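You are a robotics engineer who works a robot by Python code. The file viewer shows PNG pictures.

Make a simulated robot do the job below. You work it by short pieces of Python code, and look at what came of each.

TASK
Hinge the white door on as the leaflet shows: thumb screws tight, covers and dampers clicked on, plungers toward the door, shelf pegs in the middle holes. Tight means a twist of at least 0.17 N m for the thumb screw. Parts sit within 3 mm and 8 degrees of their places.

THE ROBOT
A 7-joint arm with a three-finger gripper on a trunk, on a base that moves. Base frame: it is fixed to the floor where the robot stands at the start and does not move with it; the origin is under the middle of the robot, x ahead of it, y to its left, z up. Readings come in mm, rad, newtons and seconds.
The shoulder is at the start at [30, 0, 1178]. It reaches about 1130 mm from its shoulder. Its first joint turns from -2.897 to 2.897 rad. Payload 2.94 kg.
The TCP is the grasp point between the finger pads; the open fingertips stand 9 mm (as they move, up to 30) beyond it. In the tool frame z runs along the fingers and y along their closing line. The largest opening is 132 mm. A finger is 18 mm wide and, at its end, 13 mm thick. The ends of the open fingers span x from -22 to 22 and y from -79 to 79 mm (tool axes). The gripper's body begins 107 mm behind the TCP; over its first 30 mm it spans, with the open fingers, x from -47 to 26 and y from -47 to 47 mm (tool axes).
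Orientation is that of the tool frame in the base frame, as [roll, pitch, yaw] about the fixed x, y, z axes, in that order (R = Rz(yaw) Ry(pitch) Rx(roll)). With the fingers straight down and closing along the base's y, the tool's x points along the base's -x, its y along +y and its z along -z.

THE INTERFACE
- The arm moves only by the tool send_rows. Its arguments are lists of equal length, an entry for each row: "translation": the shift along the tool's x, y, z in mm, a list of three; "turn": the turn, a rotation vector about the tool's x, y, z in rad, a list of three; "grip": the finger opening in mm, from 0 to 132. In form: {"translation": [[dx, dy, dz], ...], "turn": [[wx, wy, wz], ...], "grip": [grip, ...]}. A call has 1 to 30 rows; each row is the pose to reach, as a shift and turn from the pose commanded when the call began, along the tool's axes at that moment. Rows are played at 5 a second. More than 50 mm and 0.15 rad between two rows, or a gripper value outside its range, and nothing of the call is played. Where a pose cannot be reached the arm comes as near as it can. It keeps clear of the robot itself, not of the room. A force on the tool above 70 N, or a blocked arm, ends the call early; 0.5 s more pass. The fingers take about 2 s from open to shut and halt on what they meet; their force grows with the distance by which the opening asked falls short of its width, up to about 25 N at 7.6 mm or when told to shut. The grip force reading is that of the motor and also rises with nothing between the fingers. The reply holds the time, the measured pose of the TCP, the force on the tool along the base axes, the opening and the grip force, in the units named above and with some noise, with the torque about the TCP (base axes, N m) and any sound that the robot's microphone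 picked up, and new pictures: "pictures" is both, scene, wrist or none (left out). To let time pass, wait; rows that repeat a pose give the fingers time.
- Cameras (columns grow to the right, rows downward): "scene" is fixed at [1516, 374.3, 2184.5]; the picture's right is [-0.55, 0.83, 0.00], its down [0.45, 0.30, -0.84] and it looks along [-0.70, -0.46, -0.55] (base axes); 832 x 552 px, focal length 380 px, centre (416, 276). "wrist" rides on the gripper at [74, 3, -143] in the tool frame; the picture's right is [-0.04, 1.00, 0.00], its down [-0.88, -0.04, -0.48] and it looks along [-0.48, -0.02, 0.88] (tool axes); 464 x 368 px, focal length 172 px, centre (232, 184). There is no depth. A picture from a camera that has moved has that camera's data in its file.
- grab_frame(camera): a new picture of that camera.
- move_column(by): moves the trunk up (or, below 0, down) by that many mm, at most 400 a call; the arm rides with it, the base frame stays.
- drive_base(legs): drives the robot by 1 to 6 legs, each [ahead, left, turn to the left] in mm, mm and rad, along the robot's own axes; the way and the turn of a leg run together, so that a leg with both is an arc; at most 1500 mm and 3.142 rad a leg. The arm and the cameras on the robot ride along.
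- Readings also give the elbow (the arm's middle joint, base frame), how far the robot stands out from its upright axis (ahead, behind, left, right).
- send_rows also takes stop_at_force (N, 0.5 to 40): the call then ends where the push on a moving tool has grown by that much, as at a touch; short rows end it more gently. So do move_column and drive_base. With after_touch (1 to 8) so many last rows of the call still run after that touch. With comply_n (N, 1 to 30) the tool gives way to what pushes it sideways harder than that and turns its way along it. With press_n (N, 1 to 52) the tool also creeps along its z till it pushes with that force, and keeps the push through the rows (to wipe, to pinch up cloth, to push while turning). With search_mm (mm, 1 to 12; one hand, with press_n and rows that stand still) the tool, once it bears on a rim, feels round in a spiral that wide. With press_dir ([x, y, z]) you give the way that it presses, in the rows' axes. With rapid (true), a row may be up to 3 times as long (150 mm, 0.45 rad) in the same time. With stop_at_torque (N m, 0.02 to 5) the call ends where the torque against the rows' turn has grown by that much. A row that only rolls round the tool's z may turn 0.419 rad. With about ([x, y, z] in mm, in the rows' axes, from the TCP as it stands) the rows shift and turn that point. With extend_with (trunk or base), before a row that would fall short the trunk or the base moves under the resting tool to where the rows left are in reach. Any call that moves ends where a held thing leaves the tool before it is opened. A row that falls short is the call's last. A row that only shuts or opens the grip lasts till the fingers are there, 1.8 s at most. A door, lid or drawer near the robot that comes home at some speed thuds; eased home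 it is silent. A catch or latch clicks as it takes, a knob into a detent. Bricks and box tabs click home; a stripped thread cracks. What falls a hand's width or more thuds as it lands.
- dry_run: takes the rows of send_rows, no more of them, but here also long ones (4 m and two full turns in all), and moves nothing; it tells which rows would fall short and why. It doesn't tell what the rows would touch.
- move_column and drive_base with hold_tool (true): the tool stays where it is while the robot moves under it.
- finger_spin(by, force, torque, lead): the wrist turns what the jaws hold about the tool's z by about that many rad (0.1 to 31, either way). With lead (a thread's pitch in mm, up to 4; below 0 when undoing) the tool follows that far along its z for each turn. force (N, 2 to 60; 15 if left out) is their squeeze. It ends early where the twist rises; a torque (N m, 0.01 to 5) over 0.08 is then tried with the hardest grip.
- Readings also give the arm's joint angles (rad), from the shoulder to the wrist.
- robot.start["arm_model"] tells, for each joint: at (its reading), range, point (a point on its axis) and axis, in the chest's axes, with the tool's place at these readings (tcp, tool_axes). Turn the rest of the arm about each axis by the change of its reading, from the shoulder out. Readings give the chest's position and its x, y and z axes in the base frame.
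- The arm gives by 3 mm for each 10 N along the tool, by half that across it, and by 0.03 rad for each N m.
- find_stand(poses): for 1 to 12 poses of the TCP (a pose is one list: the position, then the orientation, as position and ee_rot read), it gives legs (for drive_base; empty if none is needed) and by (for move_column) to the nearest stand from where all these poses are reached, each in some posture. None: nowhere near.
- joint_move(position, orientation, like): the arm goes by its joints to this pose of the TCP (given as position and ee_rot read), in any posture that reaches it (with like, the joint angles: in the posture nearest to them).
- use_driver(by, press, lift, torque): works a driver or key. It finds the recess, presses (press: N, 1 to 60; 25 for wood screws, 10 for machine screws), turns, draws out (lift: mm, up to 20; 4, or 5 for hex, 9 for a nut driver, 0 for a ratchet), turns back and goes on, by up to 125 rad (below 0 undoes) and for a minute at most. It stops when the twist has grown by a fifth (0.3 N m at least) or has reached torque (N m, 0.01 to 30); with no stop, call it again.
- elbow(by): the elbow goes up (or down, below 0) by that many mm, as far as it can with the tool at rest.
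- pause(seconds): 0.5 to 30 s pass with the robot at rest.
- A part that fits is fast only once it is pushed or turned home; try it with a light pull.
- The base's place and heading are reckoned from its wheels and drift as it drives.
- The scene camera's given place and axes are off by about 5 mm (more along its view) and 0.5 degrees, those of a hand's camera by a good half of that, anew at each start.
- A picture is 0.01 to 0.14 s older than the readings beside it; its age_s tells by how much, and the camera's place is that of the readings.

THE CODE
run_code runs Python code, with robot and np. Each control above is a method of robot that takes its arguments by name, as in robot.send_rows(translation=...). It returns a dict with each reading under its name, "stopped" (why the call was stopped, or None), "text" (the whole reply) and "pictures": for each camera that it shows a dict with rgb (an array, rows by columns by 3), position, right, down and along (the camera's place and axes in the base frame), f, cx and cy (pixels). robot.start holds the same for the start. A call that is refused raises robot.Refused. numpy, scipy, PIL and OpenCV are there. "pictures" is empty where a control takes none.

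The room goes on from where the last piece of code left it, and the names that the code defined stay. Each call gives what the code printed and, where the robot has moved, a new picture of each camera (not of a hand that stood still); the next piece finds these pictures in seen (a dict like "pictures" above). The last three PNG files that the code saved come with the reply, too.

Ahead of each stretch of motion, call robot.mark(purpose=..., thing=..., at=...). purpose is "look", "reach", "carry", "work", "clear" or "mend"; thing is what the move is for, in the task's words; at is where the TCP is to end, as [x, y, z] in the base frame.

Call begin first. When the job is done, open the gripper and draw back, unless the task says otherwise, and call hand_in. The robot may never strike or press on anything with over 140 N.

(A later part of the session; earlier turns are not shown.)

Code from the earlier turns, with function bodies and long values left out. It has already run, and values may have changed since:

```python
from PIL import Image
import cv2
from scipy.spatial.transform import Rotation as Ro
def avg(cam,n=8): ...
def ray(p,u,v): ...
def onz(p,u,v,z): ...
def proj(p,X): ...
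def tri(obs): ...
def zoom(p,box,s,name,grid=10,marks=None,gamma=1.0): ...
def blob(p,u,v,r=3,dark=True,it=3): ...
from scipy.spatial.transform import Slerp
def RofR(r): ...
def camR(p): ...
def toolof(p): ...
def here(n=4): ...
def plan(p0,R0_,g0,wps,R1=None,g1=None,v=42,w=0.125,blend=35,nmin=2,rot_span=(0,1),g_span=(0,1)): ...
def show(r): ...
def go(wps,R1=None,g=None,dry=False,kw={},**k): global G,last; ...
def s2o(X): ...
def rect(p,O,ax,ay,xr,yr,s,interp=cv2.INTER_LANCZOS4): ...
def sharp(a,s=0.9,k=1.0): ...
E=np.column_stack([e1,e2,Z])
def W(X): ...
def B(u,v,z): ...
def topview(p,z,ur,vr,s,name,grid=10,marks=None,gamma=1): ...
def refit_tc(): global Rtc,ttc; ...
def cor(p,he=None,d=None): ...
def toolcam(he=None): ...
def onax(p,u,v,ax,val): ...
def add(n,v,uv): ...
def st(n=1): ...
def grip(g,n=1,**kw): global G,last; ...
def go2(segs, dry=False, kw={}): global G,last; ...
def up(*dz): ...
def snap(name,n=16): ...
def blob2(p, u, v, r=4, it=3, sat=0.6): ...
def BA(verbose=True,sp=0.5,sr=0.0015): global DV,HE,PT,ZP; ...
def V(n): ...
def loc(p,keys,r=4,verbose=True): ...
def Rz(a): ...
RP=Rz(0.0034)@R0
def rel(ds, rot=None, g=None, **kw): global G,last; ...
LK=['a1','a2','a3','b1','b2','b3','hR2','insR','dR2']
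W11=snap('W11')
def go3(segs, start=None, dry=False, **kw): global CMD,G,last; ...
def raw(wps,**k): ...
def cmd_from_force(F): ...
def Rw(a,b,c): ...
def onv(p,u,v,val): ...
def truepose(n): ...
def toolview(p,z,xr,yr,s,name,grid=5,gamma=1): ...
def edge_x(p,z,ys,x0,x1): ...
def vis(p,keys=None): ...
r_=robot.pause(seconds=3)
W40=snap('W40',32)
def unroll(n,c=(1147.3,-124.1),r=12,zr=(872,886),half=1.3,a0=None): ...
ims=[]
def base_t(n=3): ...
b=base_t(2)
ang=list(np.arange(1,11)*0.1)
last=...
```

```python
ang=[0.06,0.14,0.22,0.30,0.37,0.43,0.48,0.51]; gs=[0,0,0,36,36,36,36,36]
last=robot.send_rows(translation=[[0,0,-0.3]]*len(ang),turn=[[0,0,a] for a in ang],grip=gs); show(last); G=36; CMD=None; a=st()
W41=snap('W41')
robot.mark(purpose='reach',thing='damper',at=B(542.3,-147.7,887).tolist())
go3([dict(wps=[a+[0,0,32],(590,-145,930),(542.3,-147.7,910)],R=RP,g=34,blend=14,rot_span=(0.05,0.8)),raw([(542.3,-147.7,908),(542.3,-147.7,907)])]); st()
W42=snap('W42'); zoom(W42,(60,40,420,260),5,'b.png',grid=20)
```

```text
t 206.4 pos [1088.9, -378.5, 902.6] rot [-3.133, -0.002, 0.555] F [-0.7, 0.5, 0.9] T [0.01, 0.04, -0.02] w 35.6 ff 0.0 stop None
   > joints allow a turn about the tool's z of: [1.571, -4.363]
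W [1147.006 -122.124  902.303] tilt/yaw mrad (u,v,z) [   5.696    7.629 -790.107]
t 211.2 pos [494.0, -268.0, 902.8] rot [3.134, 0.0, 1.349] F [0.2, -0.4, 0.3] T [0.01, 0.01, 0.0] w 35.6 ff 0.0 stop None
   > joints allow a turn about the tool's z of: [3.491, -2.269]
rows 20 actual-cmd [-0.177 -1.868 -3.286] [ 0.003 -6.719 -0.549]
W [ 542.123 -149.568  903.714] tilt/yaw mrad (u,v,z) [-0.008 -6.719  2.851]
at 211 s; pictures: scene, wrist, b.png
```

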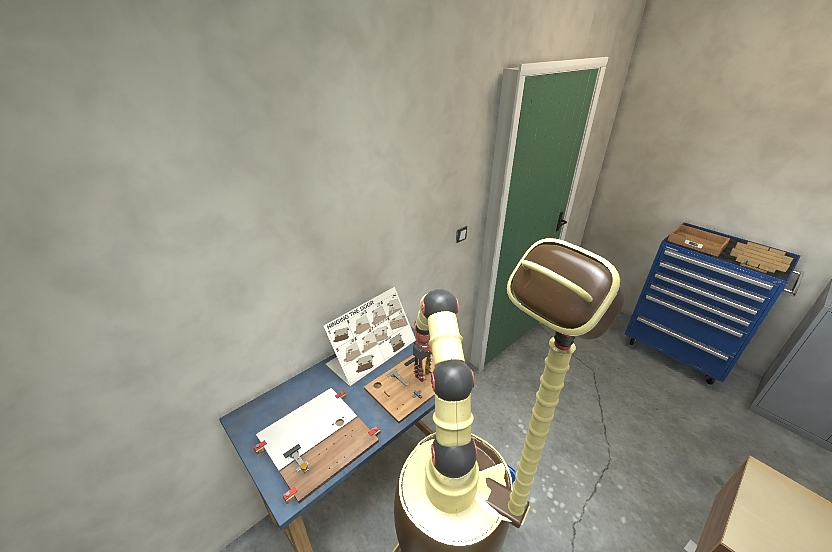

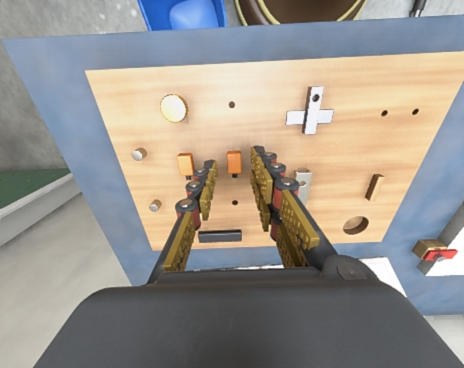

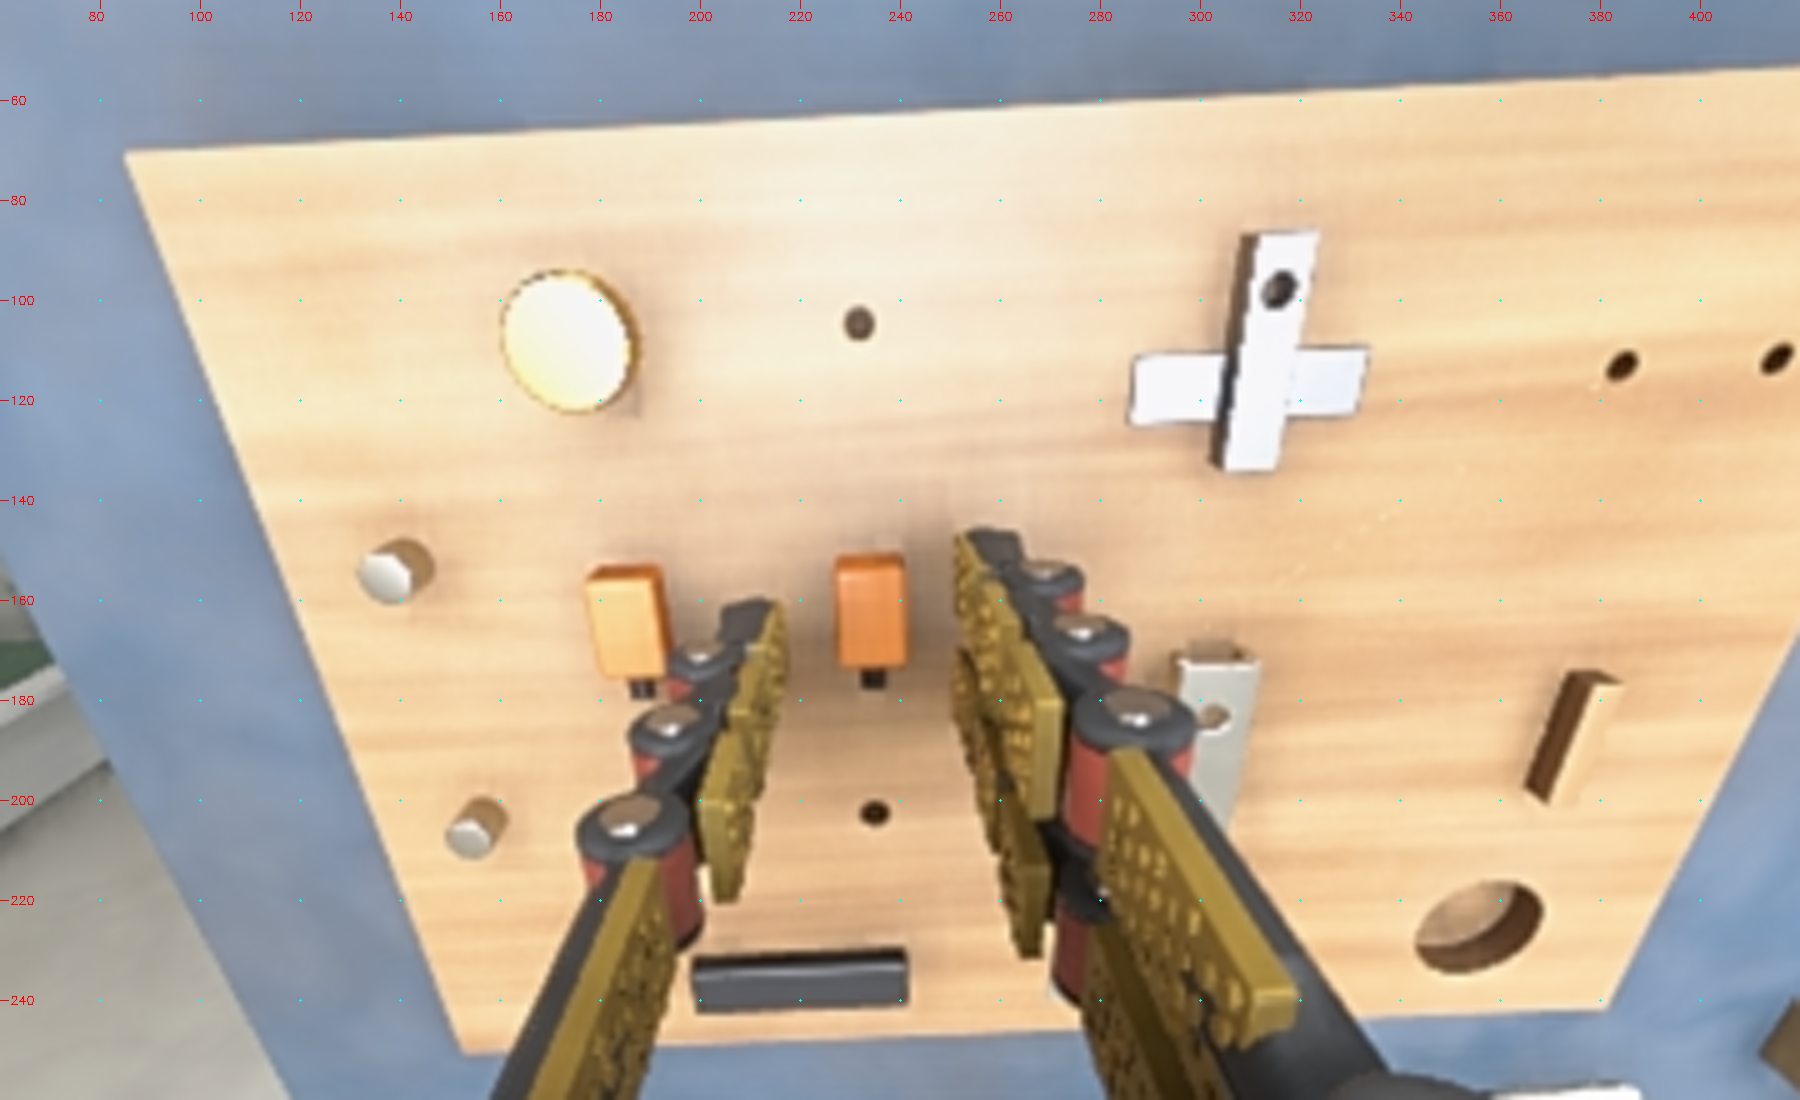

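```python
PTX={k:PT[k] for k in('c1','c2')}; PT['LD']=PTX['LD']=np.array([1147.25,-169.85,870.5])
DV['W42'],t,R=loc(W42,['k1','k2','pRh','c2'],r=5)
PT['sh1']=PTX['sh1']=W(onz(V('W42'),*blob2(W42,231.8,104.7,r=5),854.6)); print(PT['sh1'])
topview(V('W42'),866.5,(425,560),(-215,-120),9,'a.png',grid=5)
p_,R_=truepose('W42'); s0=(p_*0.5+CMD[0]*0.5,Slerp([0,1],Ro.from_matrix([R_,CMD[1]]))(0.5).as_matrix())
go3([dict(wps=[(542.3,-147.7,897),(542.3,-147.7,887.3)],R=RP,g=26,v=7,blend=4),raw([(542.3,-147.7,887)])],start=s0,stop_at_force=5); st()
W43=snap('W43'); DV['W43'],t,R=loc(W43,['k1','k2','pRh','c2','sh1'],r=5); toolview(W43,t[2]-866.5,(-30,30),(-40,40),12,'b.png')
```

```text
loc: TCP [ 541.759 -149.484  902.955] rot [-0.609 -5.232  3.217] corr [-0.364  0.084 -0.759] [-0.604  1.486  0.364] res px [0.098 0.08  0.074 0.051]
[542.486 -88.942 854.6  ]
t 212.8 pos [494.6, -268.3, 886.0] rot [3.139, 0.002, 1.348] F [-0.6, -0.1, 1.8] T [0.03, 0.06, -0.05] w 27.5 ff 0.1 stop None
   > joints allow a turn about the tool's z of: [3.491, -2.269]
rows 7 actual-cmd [ 0.306 -2.08  -2.081] [-2.453  0.953  0.44 ]
W [ 542.606 -149.78   884.919] tilt/yaw mrad (u,v,z) [-2.451  0.957  3.84 ]
loc: TCP [ 542.805 -149.562  885.381] rot [-2.703  0.235  3.039] corr [0.199 0.217 0.462] [-0.251 -0.724 -0.8  ] res px [0.055 0.017 0.051 0.057 0.067]
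at 213 s; pictures: scene, wrist, a.png, b.png
```

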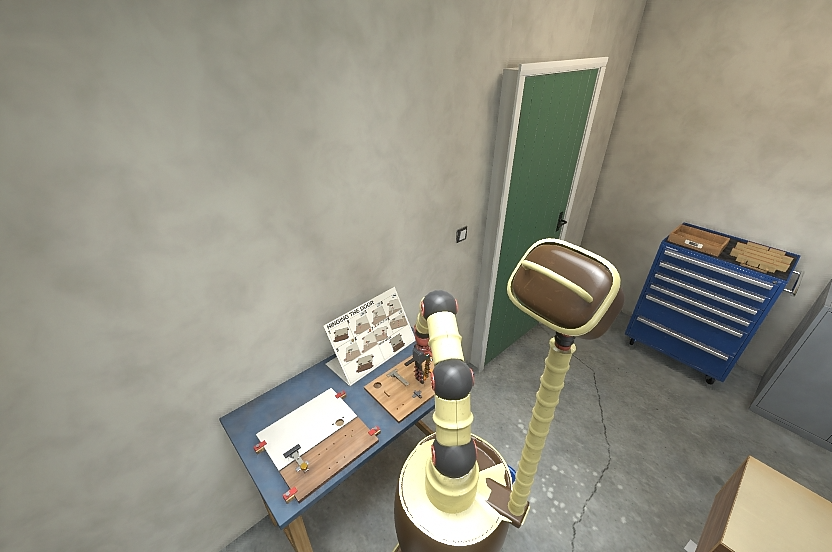

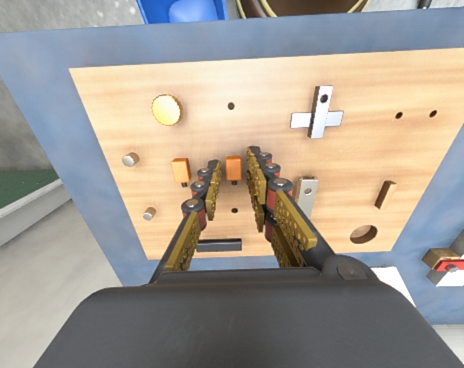

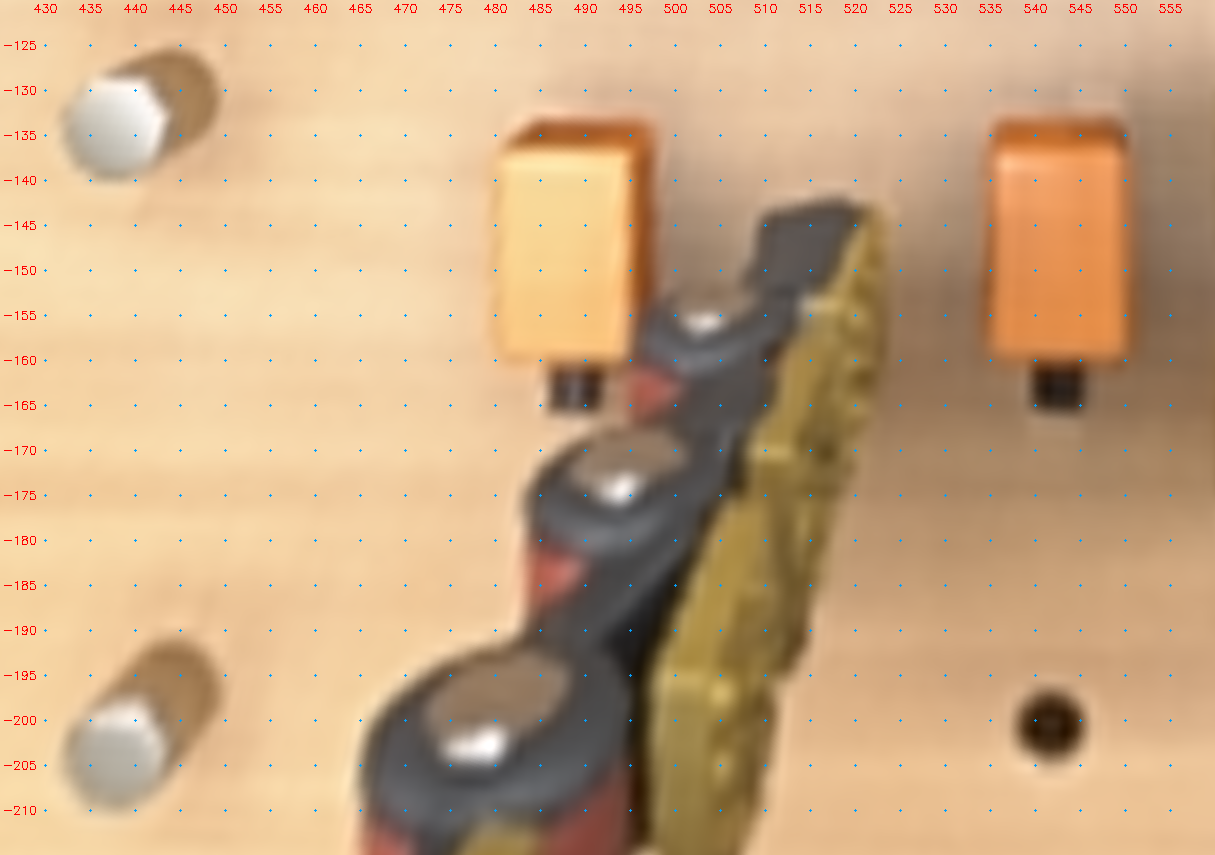

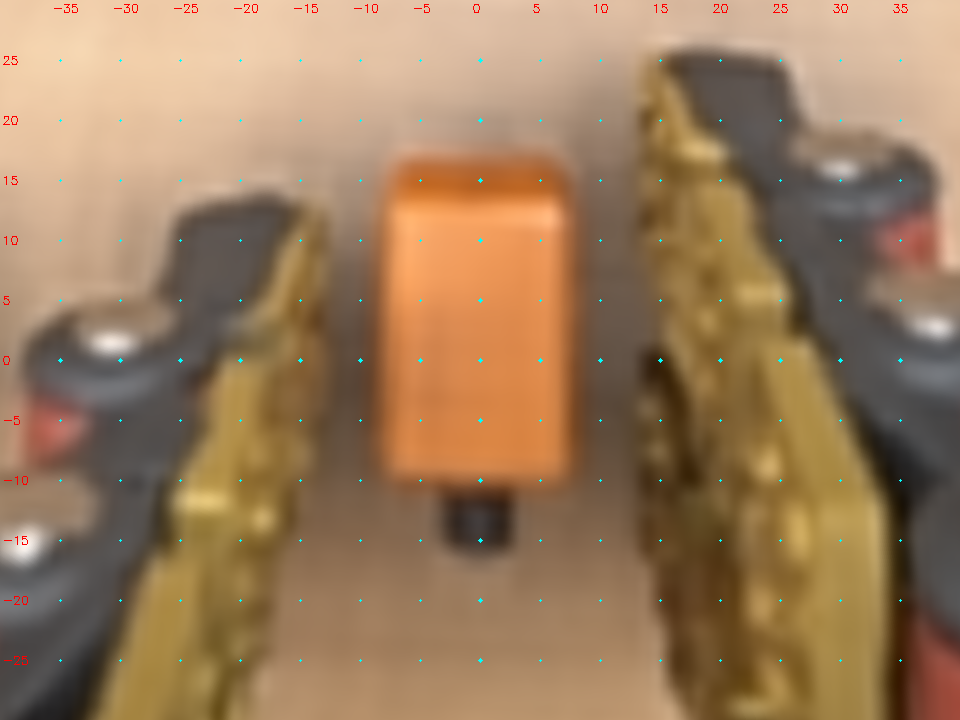

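```python
c=W(CMD[0])+[-0.2,0.8,2]
go3([raw([c],g=22),raw([c]*2,g=0)]); st()
W44=snap('W44'); DV['W44'],t,R=loc(W44,['k1','k2','pRh','c2','sh1'],r=5); zd=t[2]-866.5; toolview(W44,zd,(-30,30),(-40,40),12,'a.png')
pin=R.T@(B(542.5,-148.6,852)-B(*t)); print('pin in tool',pin)
assert 15<last['grip_width']<17
RD=Rw(-1,0,3); tD=np.array([1147.25,-169.85,0])-W(RD@pin)*[1,1,0]+[0,0,t[2]+15.8]; print(tD)
robot.mark(purpose='carry',thing='damper',at=B(*tD).tolist())
s0=(B(*t),R); c=t
go3([raw([c+[0,0,z] for z in(3,8,15)]),dict(wps=[c+[0,0,48],(1125,-174,938),(tD[0],tD[1],923)],R=RD,blend=22),raw([(tD[0],tD[1],z) for z in(921,920,919.5)])],start=s0); st()
W45=snap('W45'); DV['W45'],t,R=loc(W45,vis(W45),r=4.5); toolview(W45,zd,(-30,60),(-40,40),10,'b.png')
```

```text
t 213.9 pos [495.9, -267.6, 888.7] rot [3.141, 0.001, 1.348] F [-1.8, 1.6, 1.0] T [0.07, 0.07, 0.0] w 16.0 ff 24.6 stop None
   > mean force: [-1.79, 1.15, 0.96]
   > joints allow a turn about the tool's z of: [3.491, -2.269]
rows 3 actual-cmd [ 0.939 -2.373  0.387] [-0.751 -0.587 -0.026]
W [ 543.039 -149.273  889.387] tilt/yaw mrad (u,v,z) [-0.752 -0.586  3.374]
loc: TCP [ 543.456 -148.696  888.029] rot [-1.527  1.233  3.013] corr [ 0.417  0.576 -1.358] [-0.778  1.817 -0.362] res px [0.142 0.139 0.074 0.039 0.078]
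pin in tool [ 0.154 -0.911 36.03 ]
[1148.162 -169.965  903.829]
t 219.6 pos [1079.7, -423.5, 920.8] rot [3.137, -0.002, 1.347] F [0.3, -0.5, 0.1] T [0.02, 0.01, -0.01] w 16.0 ff 24.8 stop None
   > joints allow a turn about the tool's z of: [2.443, -3.491]
rows 24 actual-cmd [1.371 0.056 3.51 ] [ 2.472 -4.676  1.291]
W [1149.533 -169.91   923.01 ] tilt/yaw mrad (u,v,z) [ 1.465 -4.68   4.289]
loc: TCP [1147.745 -170.09   922.341] rot [ 0.993 -3.622  3.145] corr [-1.788 -0.181 -0.669] [-0.472  1.058 -1.145] res px [0.056 0.014 0.14  0.058 0.094 0.063 0.062 0.095 0.04  0.026 0.024]
at 220 s; pictures: scene, wrist, a.png, b.png
```

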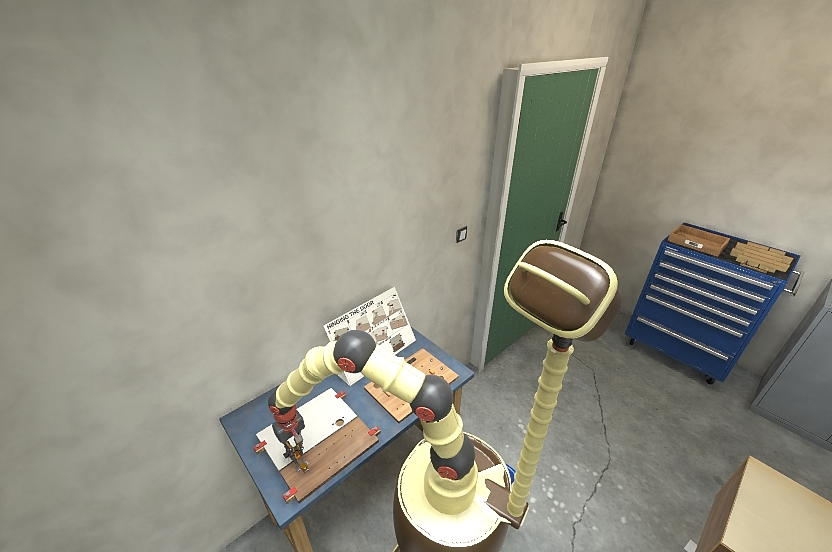

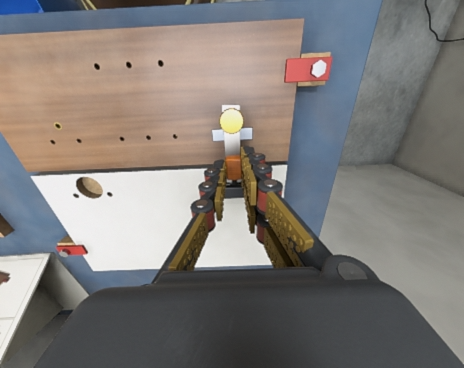

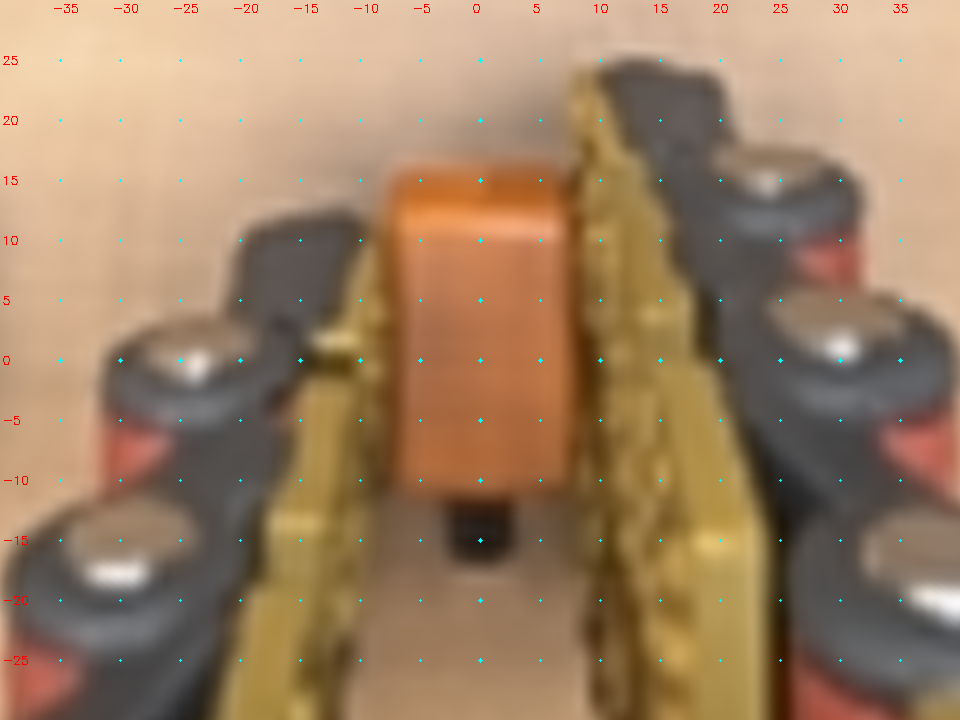

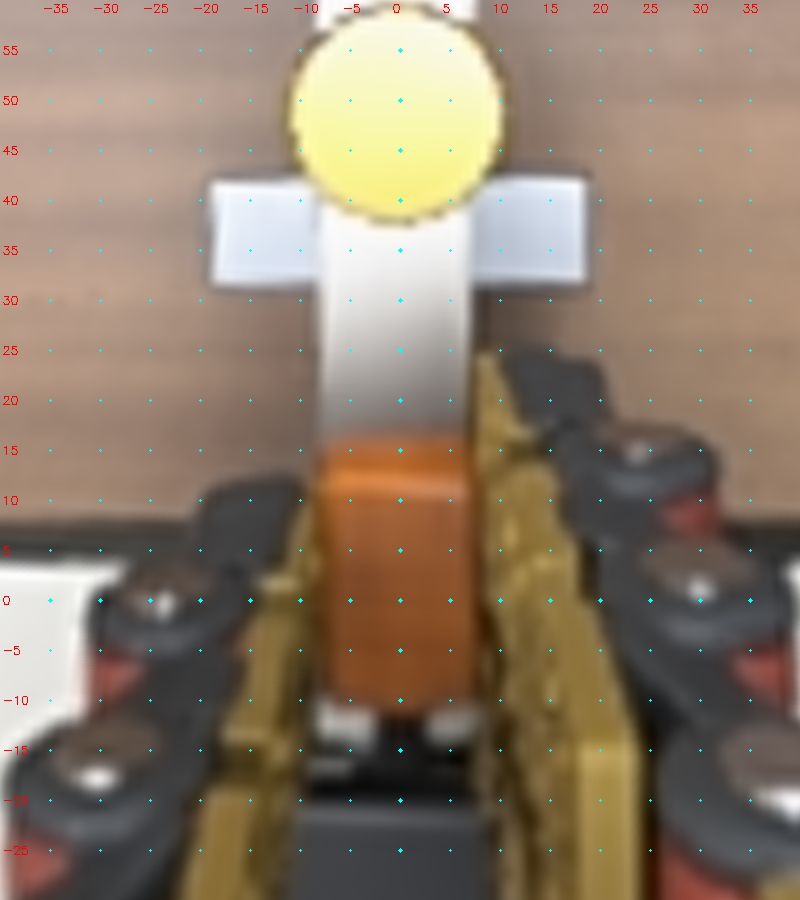

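```python
tD=np.array([1147.25,-170.4,903.8])
go3([raw([(tD[0],tD[1],z) for z in (920,917,915,913.5,912,910.5,909,907.5,906,904.5,903,902,901)],R=RD)],start=truepose('W45'),stop_at_force=5); st()
W46=snap('W46'); DV['W46'],t,R=loc(W46,vis(W46),r=4.5); toolview(W46,zd,(-30,60),(-40,40),10,'b.png')
```

```text
t 222.9 pos [1079.7, -422.9, 904.0] rot [3.135, -0.001, 1.347] F [-1.6, 1.1, -0.7] T [-0.02, -0.04, -0.01] w 16.0 ff 25.0 stop stopped in row 13: the force on the tool changed by as much as was asked; the commanded pose now lies on the row's line, as far along as the tool got
   > joints allow a turn about the tool's z of: [2.443, -3.491]
   > heard: snap
   > stopped in row 13: the force on the tool changed by as much as was asked; the commanded pose now lies on the row's line, as far along as the tool got
W [1146.655 -169.485  903.508] tilt/yaw mrad (u,v,z) [ 0.215 -2.973  5.259]
loc: TCP [1147.103 -169.628  903.596] rot [ 0.402 -2.962  3.487] corr [ 0.447 -0.143  0.088] [ 0.189  0.012 -1.772] res px [0.057 0.096 0.094 0.006 0.044 0.014 0.095 0.062 0.045 0.047 0.023]
at 223 s; pictures: scene, wrist, b.png
```

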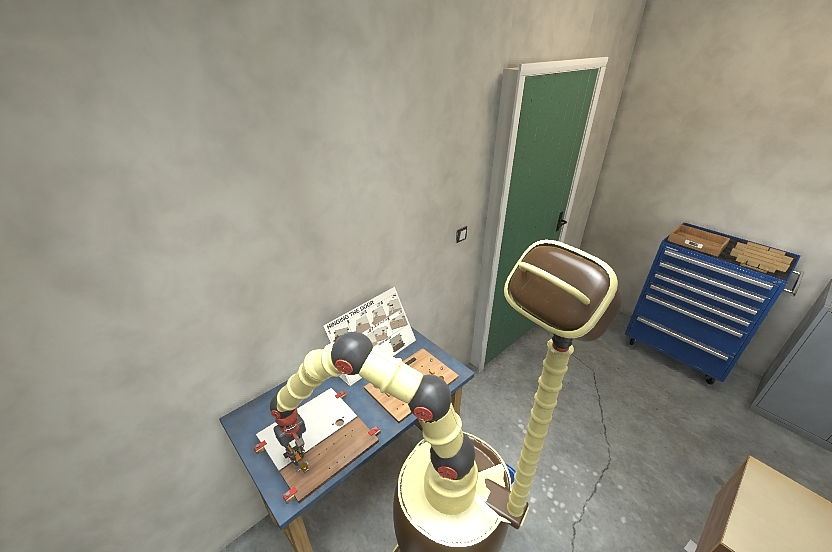

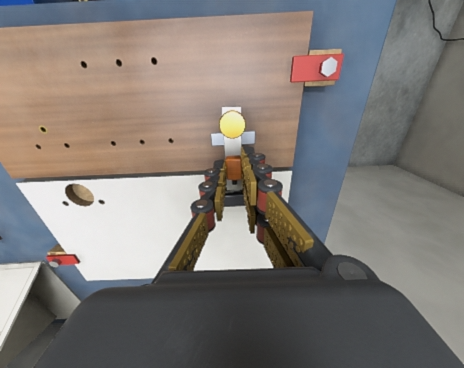

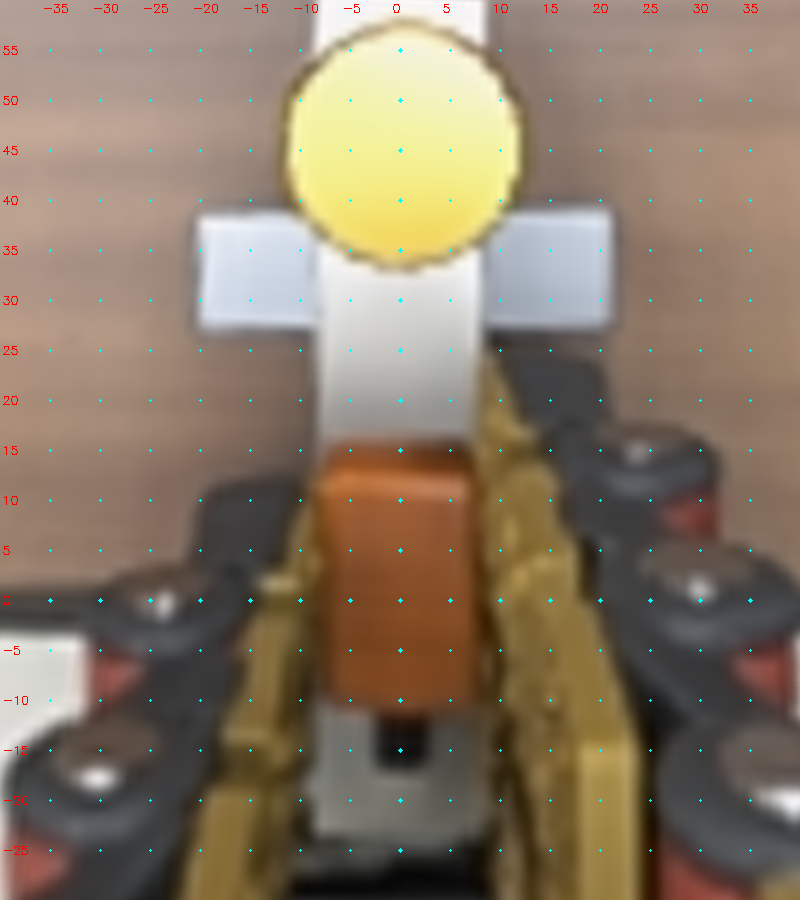

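```python
robot.mark(purpose='work',thing='damper',at=B(*tD).tolist())
rel([(0,0,z) for z in (-2,-4,-4,-1.5,1.2,1.2,1.2)]); st()
W47=snap('W47'); DV['W47'],t,R=loc(W47,vis(W47),r=4.5)
```

```text
t 224.3 pos [1079.7, -422.9, 904.0] rot [3.135, -0.001, 1.347] F [-0.3, -1.4, -3.2] T [-0.12, -0.08, 0.0] w 16.0 ff 24.9 stop None
   > mean force: [-0.53, -0.84, -2.14]
   > joints allow a turn about the tool's z of: [2.443, -3.491]
W [1146.559 -169.468  903.574] tilt/yaw mrad (u,v,z) [-0.715 -3.875  5.449]
loc: TCP [1147.062 -169.606  903.644] rot [-0.374 -3.83   3.414] corr [ 0.503 -0.138  0.07 ] [ 0.345  0.046 -2.034] res px [0.077 0.064 0.098 0.015 0.037 0.02  0.109 0.007 0.031 0.053 0.027]
at 224 s; pictures: scene, wrist
```

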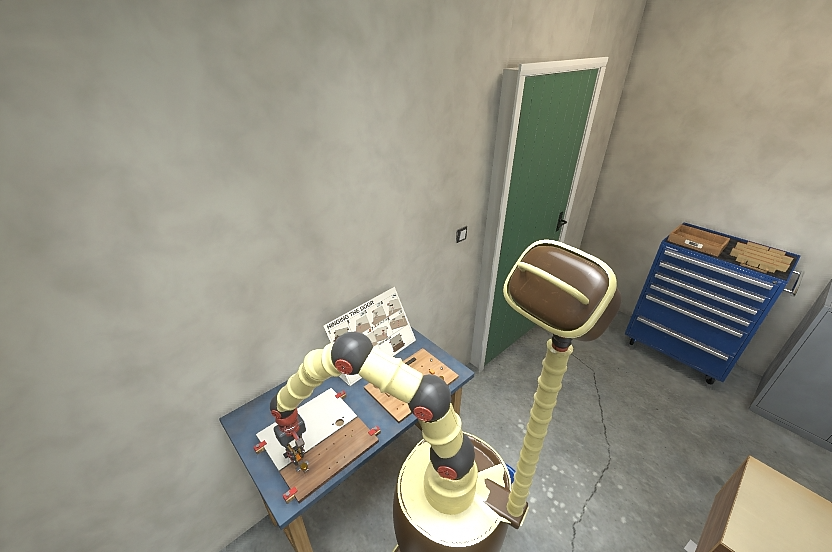

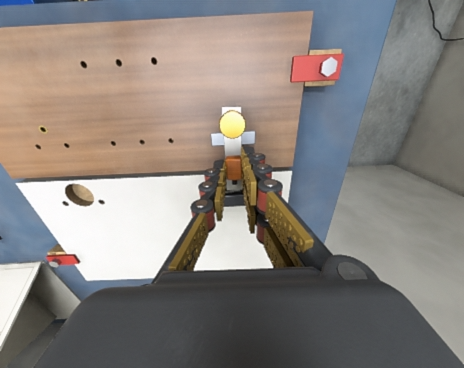

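```python
a=t.copy(); p_,R_=truepose('W47')
robot.mark(purpose='clear',thing='damper',at=B(*(a+[0,0,20])).tolist())
go3([raw([a+[0,0,.5]],g=30),raw([a+[0,0,7],a+[0,0,19]])],start=(p_+[0,0.1,0.9],R_))
W48=snap('W48'); DV['W48'],t,R=loc(W48,vis(W48),r=4.5)
robot.mark(purpose='reach',thing='mounting plate',at=B(622.3,-98.2,888.5).tolist())
go3([dict(wps=[(1125,-167,933),(665,-103,926),(622.3,-98.2,909)],R=RP,g=30,blend=30),raw([(622.3,-98.2,z) for z in(906.5,905,904.5)])],start=truepose('W48')); st()
W49=snap('W49'); zoom(W49,(0,60,464,280),4,'b.png',grid=20); topview(V('W48'),882.5,(1105,1190),(-235,-100),6,'a.png')
```

```text
t 226.4 pos [1079.8, -424.0, 923.7] rot [-3.139, 0.003, 1.349] F [-0.1, 0.5, 0.6] T [-0.02, 0.0, -0.01] w 30.5 ff 0.1 stop None
   > joints allow a turn about the tool's z of: [2.443, -3.491]
rows 3 actual-cmd [ 0.64  -0.573  1.328] [-1.313  7.809  0.352]
loc: TCP [1147.453 -170.352  923.534] rot [-2.468  4.35   3.441] corr [-0.25  -0.173 -0.438] [-0.797  0.367 -0.327] res px [0.013 0.02  0.051 0.027 0.059 0.047 0.086 0.136 0.065 0.119 0.027]
t 231.4 pos [583.3, -233.8, 900.0] rot [3.137, -0.005, 1.347] F [0.4, 0.0, -0.1] T [-0.02, 0.04, 0.02] w 30.5 ff 0.0 stop None
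   > joints allow a turn about the tool's z of: [3.491, -2.443]
rows 19 actual-cmd [-0.953  0.293 -3.97 ] [ 2.6   -3.387  2.178]
W [621.347 -97.907 900.53 ] tilt/yaw mrad (u,v,z) [ 2.594 -3.391  5.578]
at 231 s; pictures: scene, wrist, b.png, a.png
```

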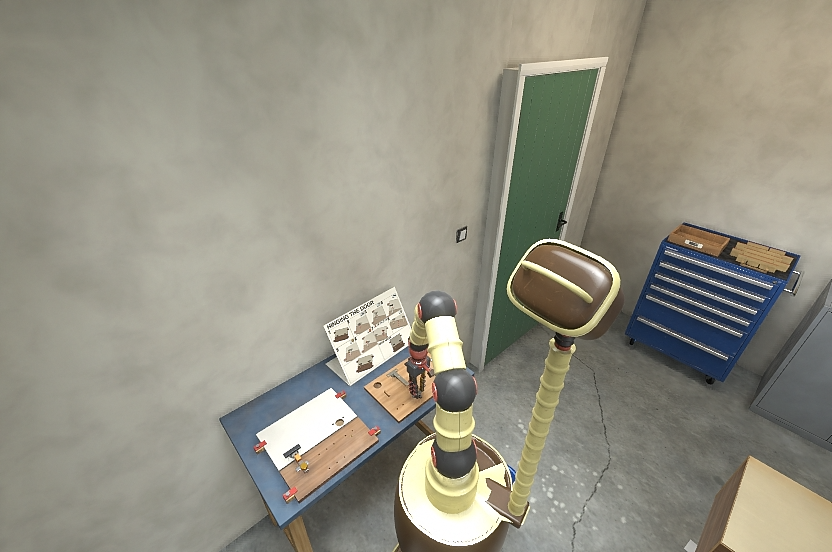

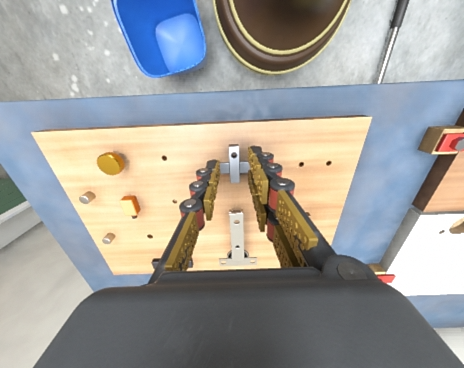

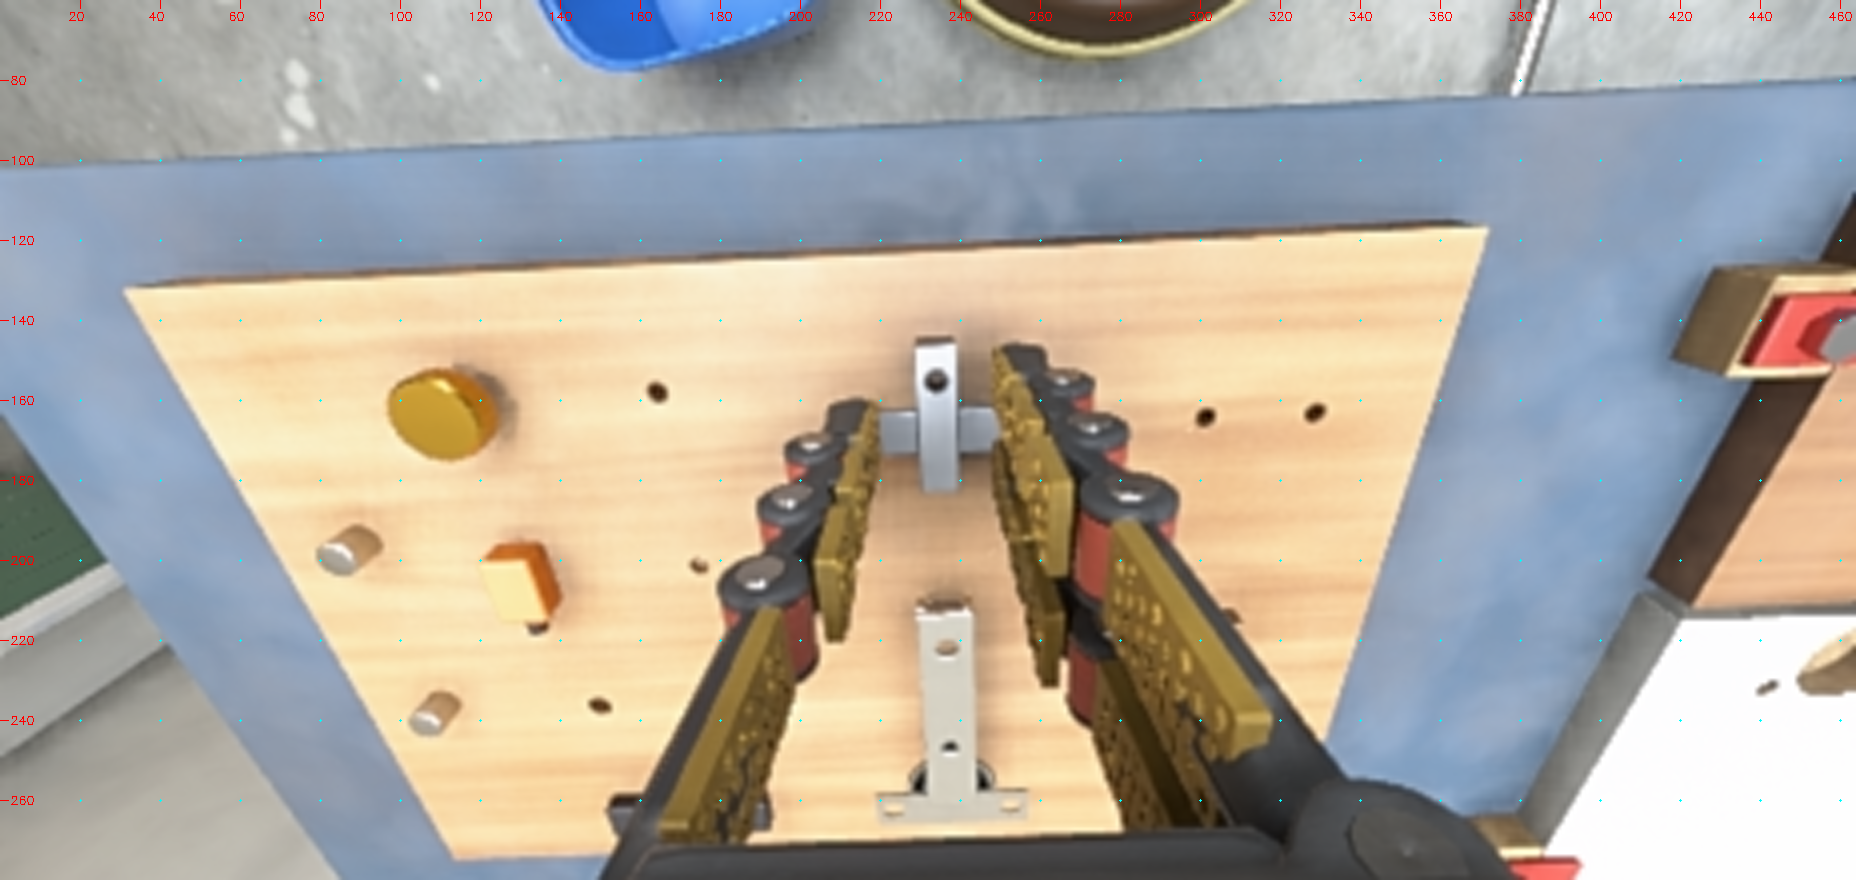

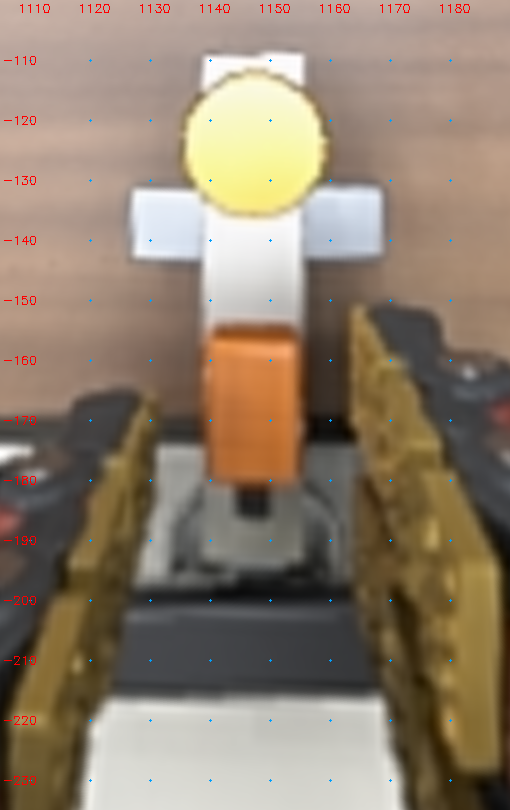

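```python
BK=['k1','k2','sh1','c1']
DV['W49'],t,R=loc(W49,BK,r=4.5); PT['dh1']=PTX['dh1']=W(onz(V('W49'),*blob2(W49,174.7,201.3),854.6)); print(PT['dh1'],W(onz(V('W49'),*blob2(W49,234,155),864.5)))
go3([dict(wps=[(622.2,-97.8,894),(622.2,-97.6,888.8)],R=RP,g=21,v=5,blend=3),raw([(622.2,-97.6,888.6)])],start=truepose('W49'),stop_at_force=4); st()
W50=snap('W50'); DV['W50'],t,R=loc(W50,BK,r=4.5); toolview(W50,t[2]-864.6,(-30,30),(-40,40),10,'b.png')
print(onax(toolcam(),*blob2(W50,233.5,158),2,t[2]-864.6))
```

```text
loc: TCP [621.453 -97.261 900.054] rot [ 2.333 -3.166  4.49 ] corr [ 0.106  0.646 -0.477] [-0.26   0.225 -1.088] res px [0.098 0.078 0.079 0.031]
[ 542.369 -149.284  854.6  ] [622.364 -85.76  864.5  ]
t 233.0 pos [584.0, -235.2, 888.0] rot [-3.14, -0.001, 1.349] F [1.0, 0.3, -0.6] T [0.04, -0.04, 0.02] w 22.5 ff 0.0 stop None
   > joints allow a turn about the tool's z of: [3.491, -2.443]
rows 6 actual-cmd [ 0.561 -0.051  0.319] [0.225 0.946 0.988]
W [622.761 -97.651 888.919] tilt/yaw mrad (u,v,z) [0.226 0.946 4.388]
loc: TCP [622.554 -97.871 888.366] rot [0.018 1.393 3.398] corr [-0.207 -0.22  -0.553] [-0.21   0.447 -0.99 ] res px [0.058 0.063 0.052 0.048]
[11.998 -0.078 23.766]
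at 233 s; pictures: scene, wrist, b.png
```

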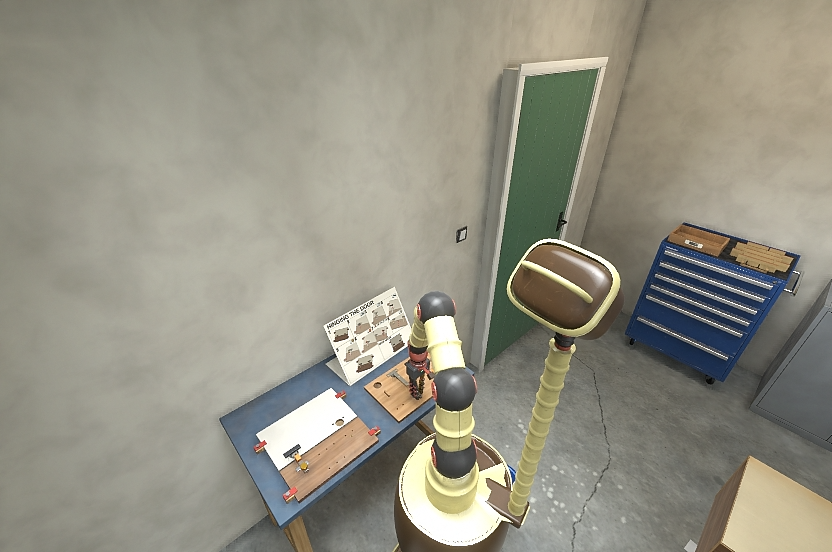

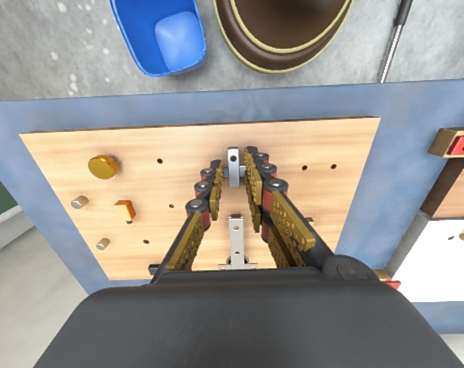

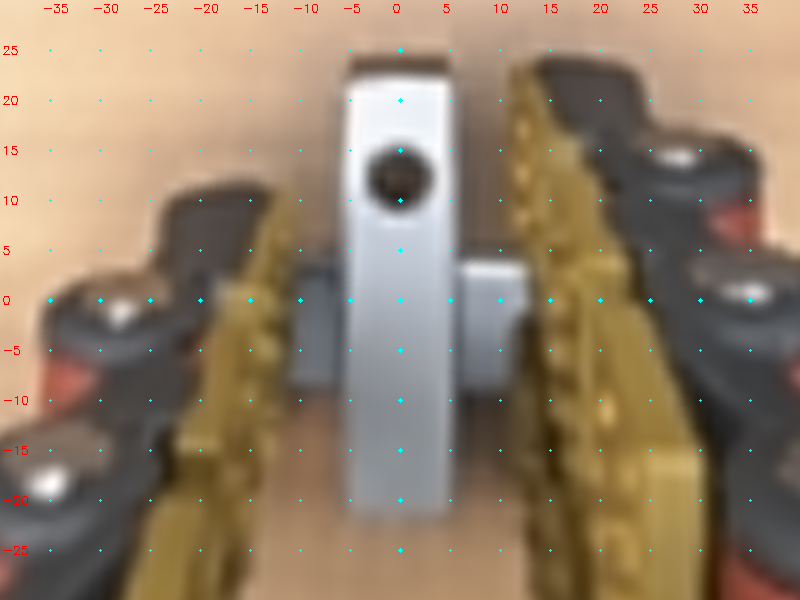

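```python
c=W(CMD[0]); go3([raw([c]*2,g=0)])
assert 10<last['grip_width']<12
W51=snap('W51'); DV['W51'],t,R=loc(W51,BK,r=4.5); zp=t[2]-864.6
hp=onax(toolcam(),*blob2(W51,233.5,158),2,zp); print(hp)
_,t11,R11=loc(W11,LK); print('first plate hole',t11+W(R11@onax(toolcam(),*blob2(W11,233.5,158),2,t11[2]-867.2)))
tP=np.array([947.35,-124.6,0])-W(RP@hp)*[1,1,0]+[0,0,t[2]+2.6]; print(tP)
robot.mark(purpose='carry',thing='mounting plate',at=B(*tP).tolist())
go3([raw([t+[0,0,z] for z in(2,6,12)]),dict(wps=[t+[0,0,38],(925,-136,924),(tP[0],tP[1],908)],R=RP,blend=22),raw([(tP[0],tP[1],z) for z in(906,905,904.5)])],start=truepose('W51')); st()
W52=snap('W52'); zoom(W52,(100,60,464,260),4,'b.png',grid=20)
RK=['a1','a2','a3','b1','b2','b3','k1','k2']; DV['W52'],t,R=loc(W52,RK,r=4.5); loc(W52,RK[:6],r=4.5); print(onax(toolcam(),*blob2(W52,233.5,158),2,zp))
```

```text
t 234.4 pos [584.4, -235.4, 887.8] rot [-3.142, -0.002, 1.349] F [-0.2, 0.5, 0.8] T [0.03, 0.0, 0.03] w 11.1 ff 24.8 stop None
   > mean force: [0.03, -0.1, 0.08]
   > joints allow a turn about the tool's z of: [3.491, -2.443]
rows 2 actual-cmd [ 1.085 -0.197  0.025] [ 1.456 -0.101  0.886]
loc: TCP [623.061 -97.943 888.167] rot [0.849 0.57  3.413] corr [-0.224 -0.146 -0.457] [-0.608  0.673 -0.873] res px [0.071 0.053 0.054 0.032]
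[12.199  0.169 23.567]
loc: TCP [1147.78  -137.503  889.41 ] rot [1.191 3.913 1.467] corr [-0.123 -0.173  0.131] [ 0.273  0.242 -1.748] res px [0.071 0.089 0.108 0.08  0.024 0.099 0.104 0.07  0.083]
first plate hole [1147.788 -124.242  867.216]
[ 947.223 -136.799  890.767]
t 238.9 pos [890.2, -346.9, 905.4] rot [-3.14, -0.001, 1.347] F [-0.6, -0.4, -0.8] T [0.01, -0.04, -0.02] w 11.1 ff 24.5 stop None
   > joints allow a turn about the tool's z of: [2.793, -3.142]
rows 17 actual-cmd [-1.391 -1.619  1.901] [ 0.409 -0.349  0.06 ]
W [ 945.831 -138.418  906.401] tilt/yaw mrad (u,v,z) [ 0.409 -0.35   3.46 ]
loc: TCP [ 945.512 -137.469  905.739] rot [0.613 0.367 3.095] corr [-0.319  0.949 -0.662] [ 0.203  0.718 -0.365] res px [0.061 0.032 0.03  0.136 0.083 0.072 0.113 0.154]
loc: TCP [ 945.456 -137.424  905.832] rot [0.57  0.427 2.833] corr [-0.376  0.995 -0.569] [ 0.16   0.777 -0.627] res px [0.036 0.047 0.023 0.111 0.077 0.079]
[12.063  0.184 23.567]
at 239 s; pictures: scene, wrist, b.png
```

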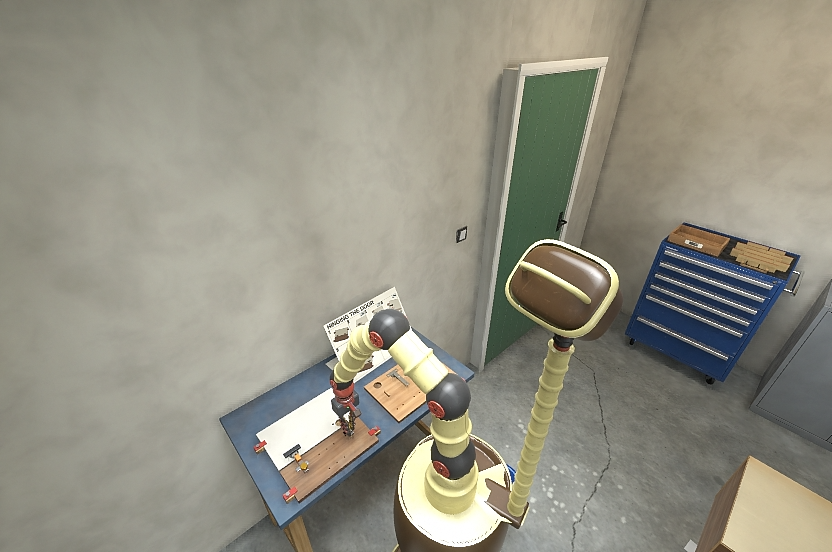

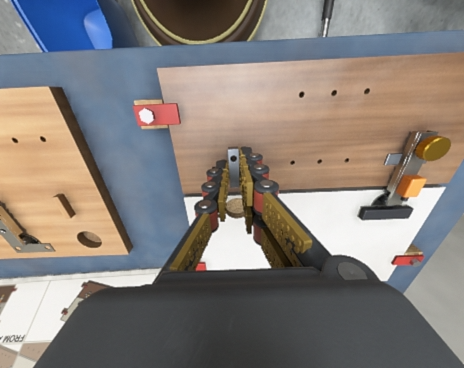

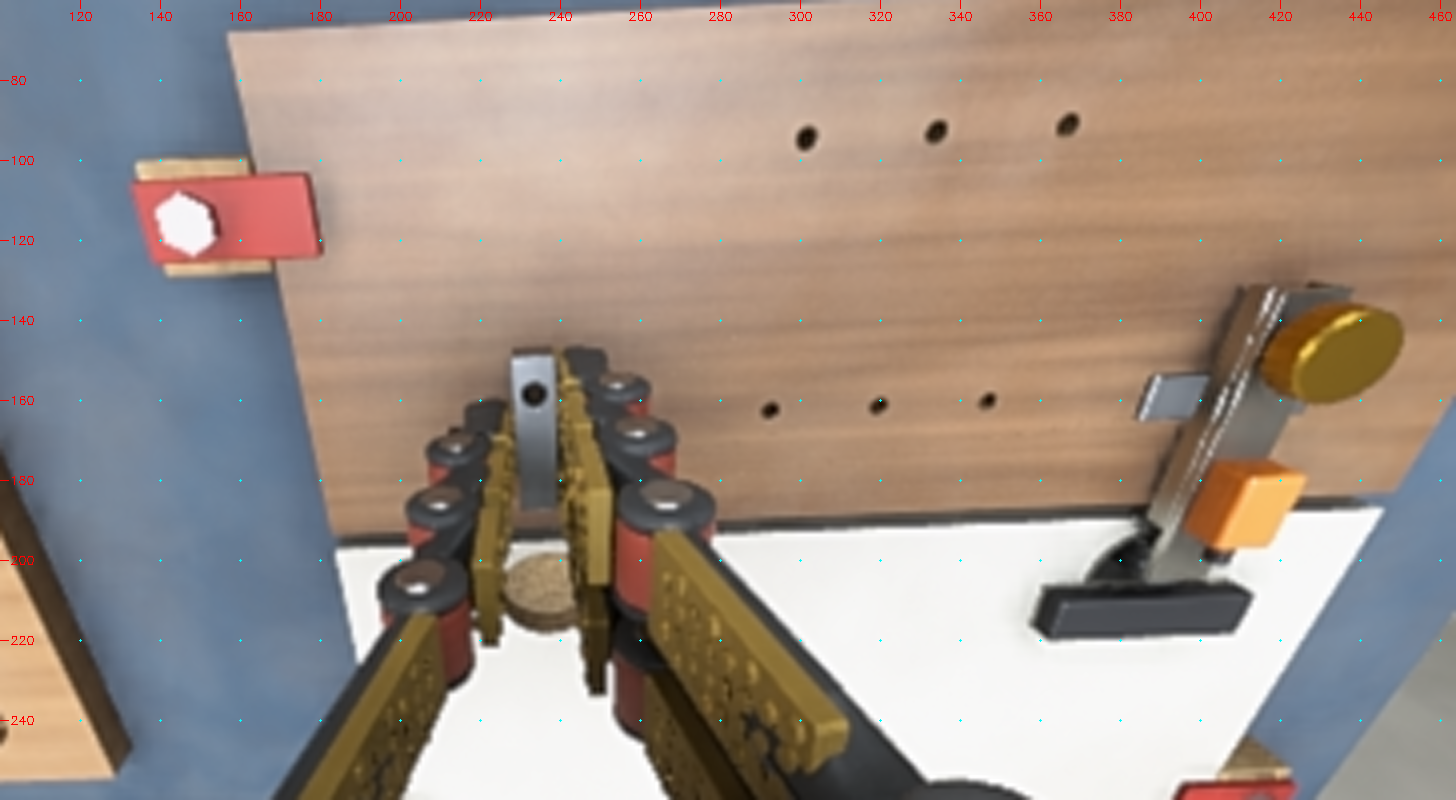

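```python
p_,R_=truepose('W52')
go3([raw([(947.4,-136.75,z) for z in (904,902,900.5,899,897.5,896,894.5,893,891.5,890,889,888,887)],R=RP)],start=(p_+B(0.4,0.1,0),R_),stop_at_force=5); st()
W53=snap('W53'); DV['W53'],t,R=loc(W53,RK[:6]+['k2'],r=4.5); print(onax(toolcam(),*blob2(W53,233.5,158),2,zp)); toolview(W53,zp,(-60,30),(-40,40),8,'b.png')
```

```text
t 241.7 pos [892.6, -346.2, 890.1] rot [3.138, 0.004, 1.349] F [-1.0, -0.8, 3.0] T [0.06, 0.03, 0.02] w 11.1 ff 24.7 stop None
   > joints allow a turn about the tool's z of: [2.793, -3.142]
rows 13 actual-cmd [0.2   0.815 3.928] [-4.082 -3.365  2.93 ]
W [ 947.6   -135.935  890.928] tilt/yaw mrad (u,v,z) [-4.088 -3.358  6.33 ]
loc: TCP [ 947.678 -136.23   890.633] rot [-3.489 -4.996  4.145] corr [ 0.078 -0.295 -0.295] [ 0.608 -1.641 -2.181] res px [0.028 0.072 0.089 0.018 0.07  0.043 0.03 ]
[12.055  0.178 23.567]
at 242 s; pictures: scene, wrist, b.png
```

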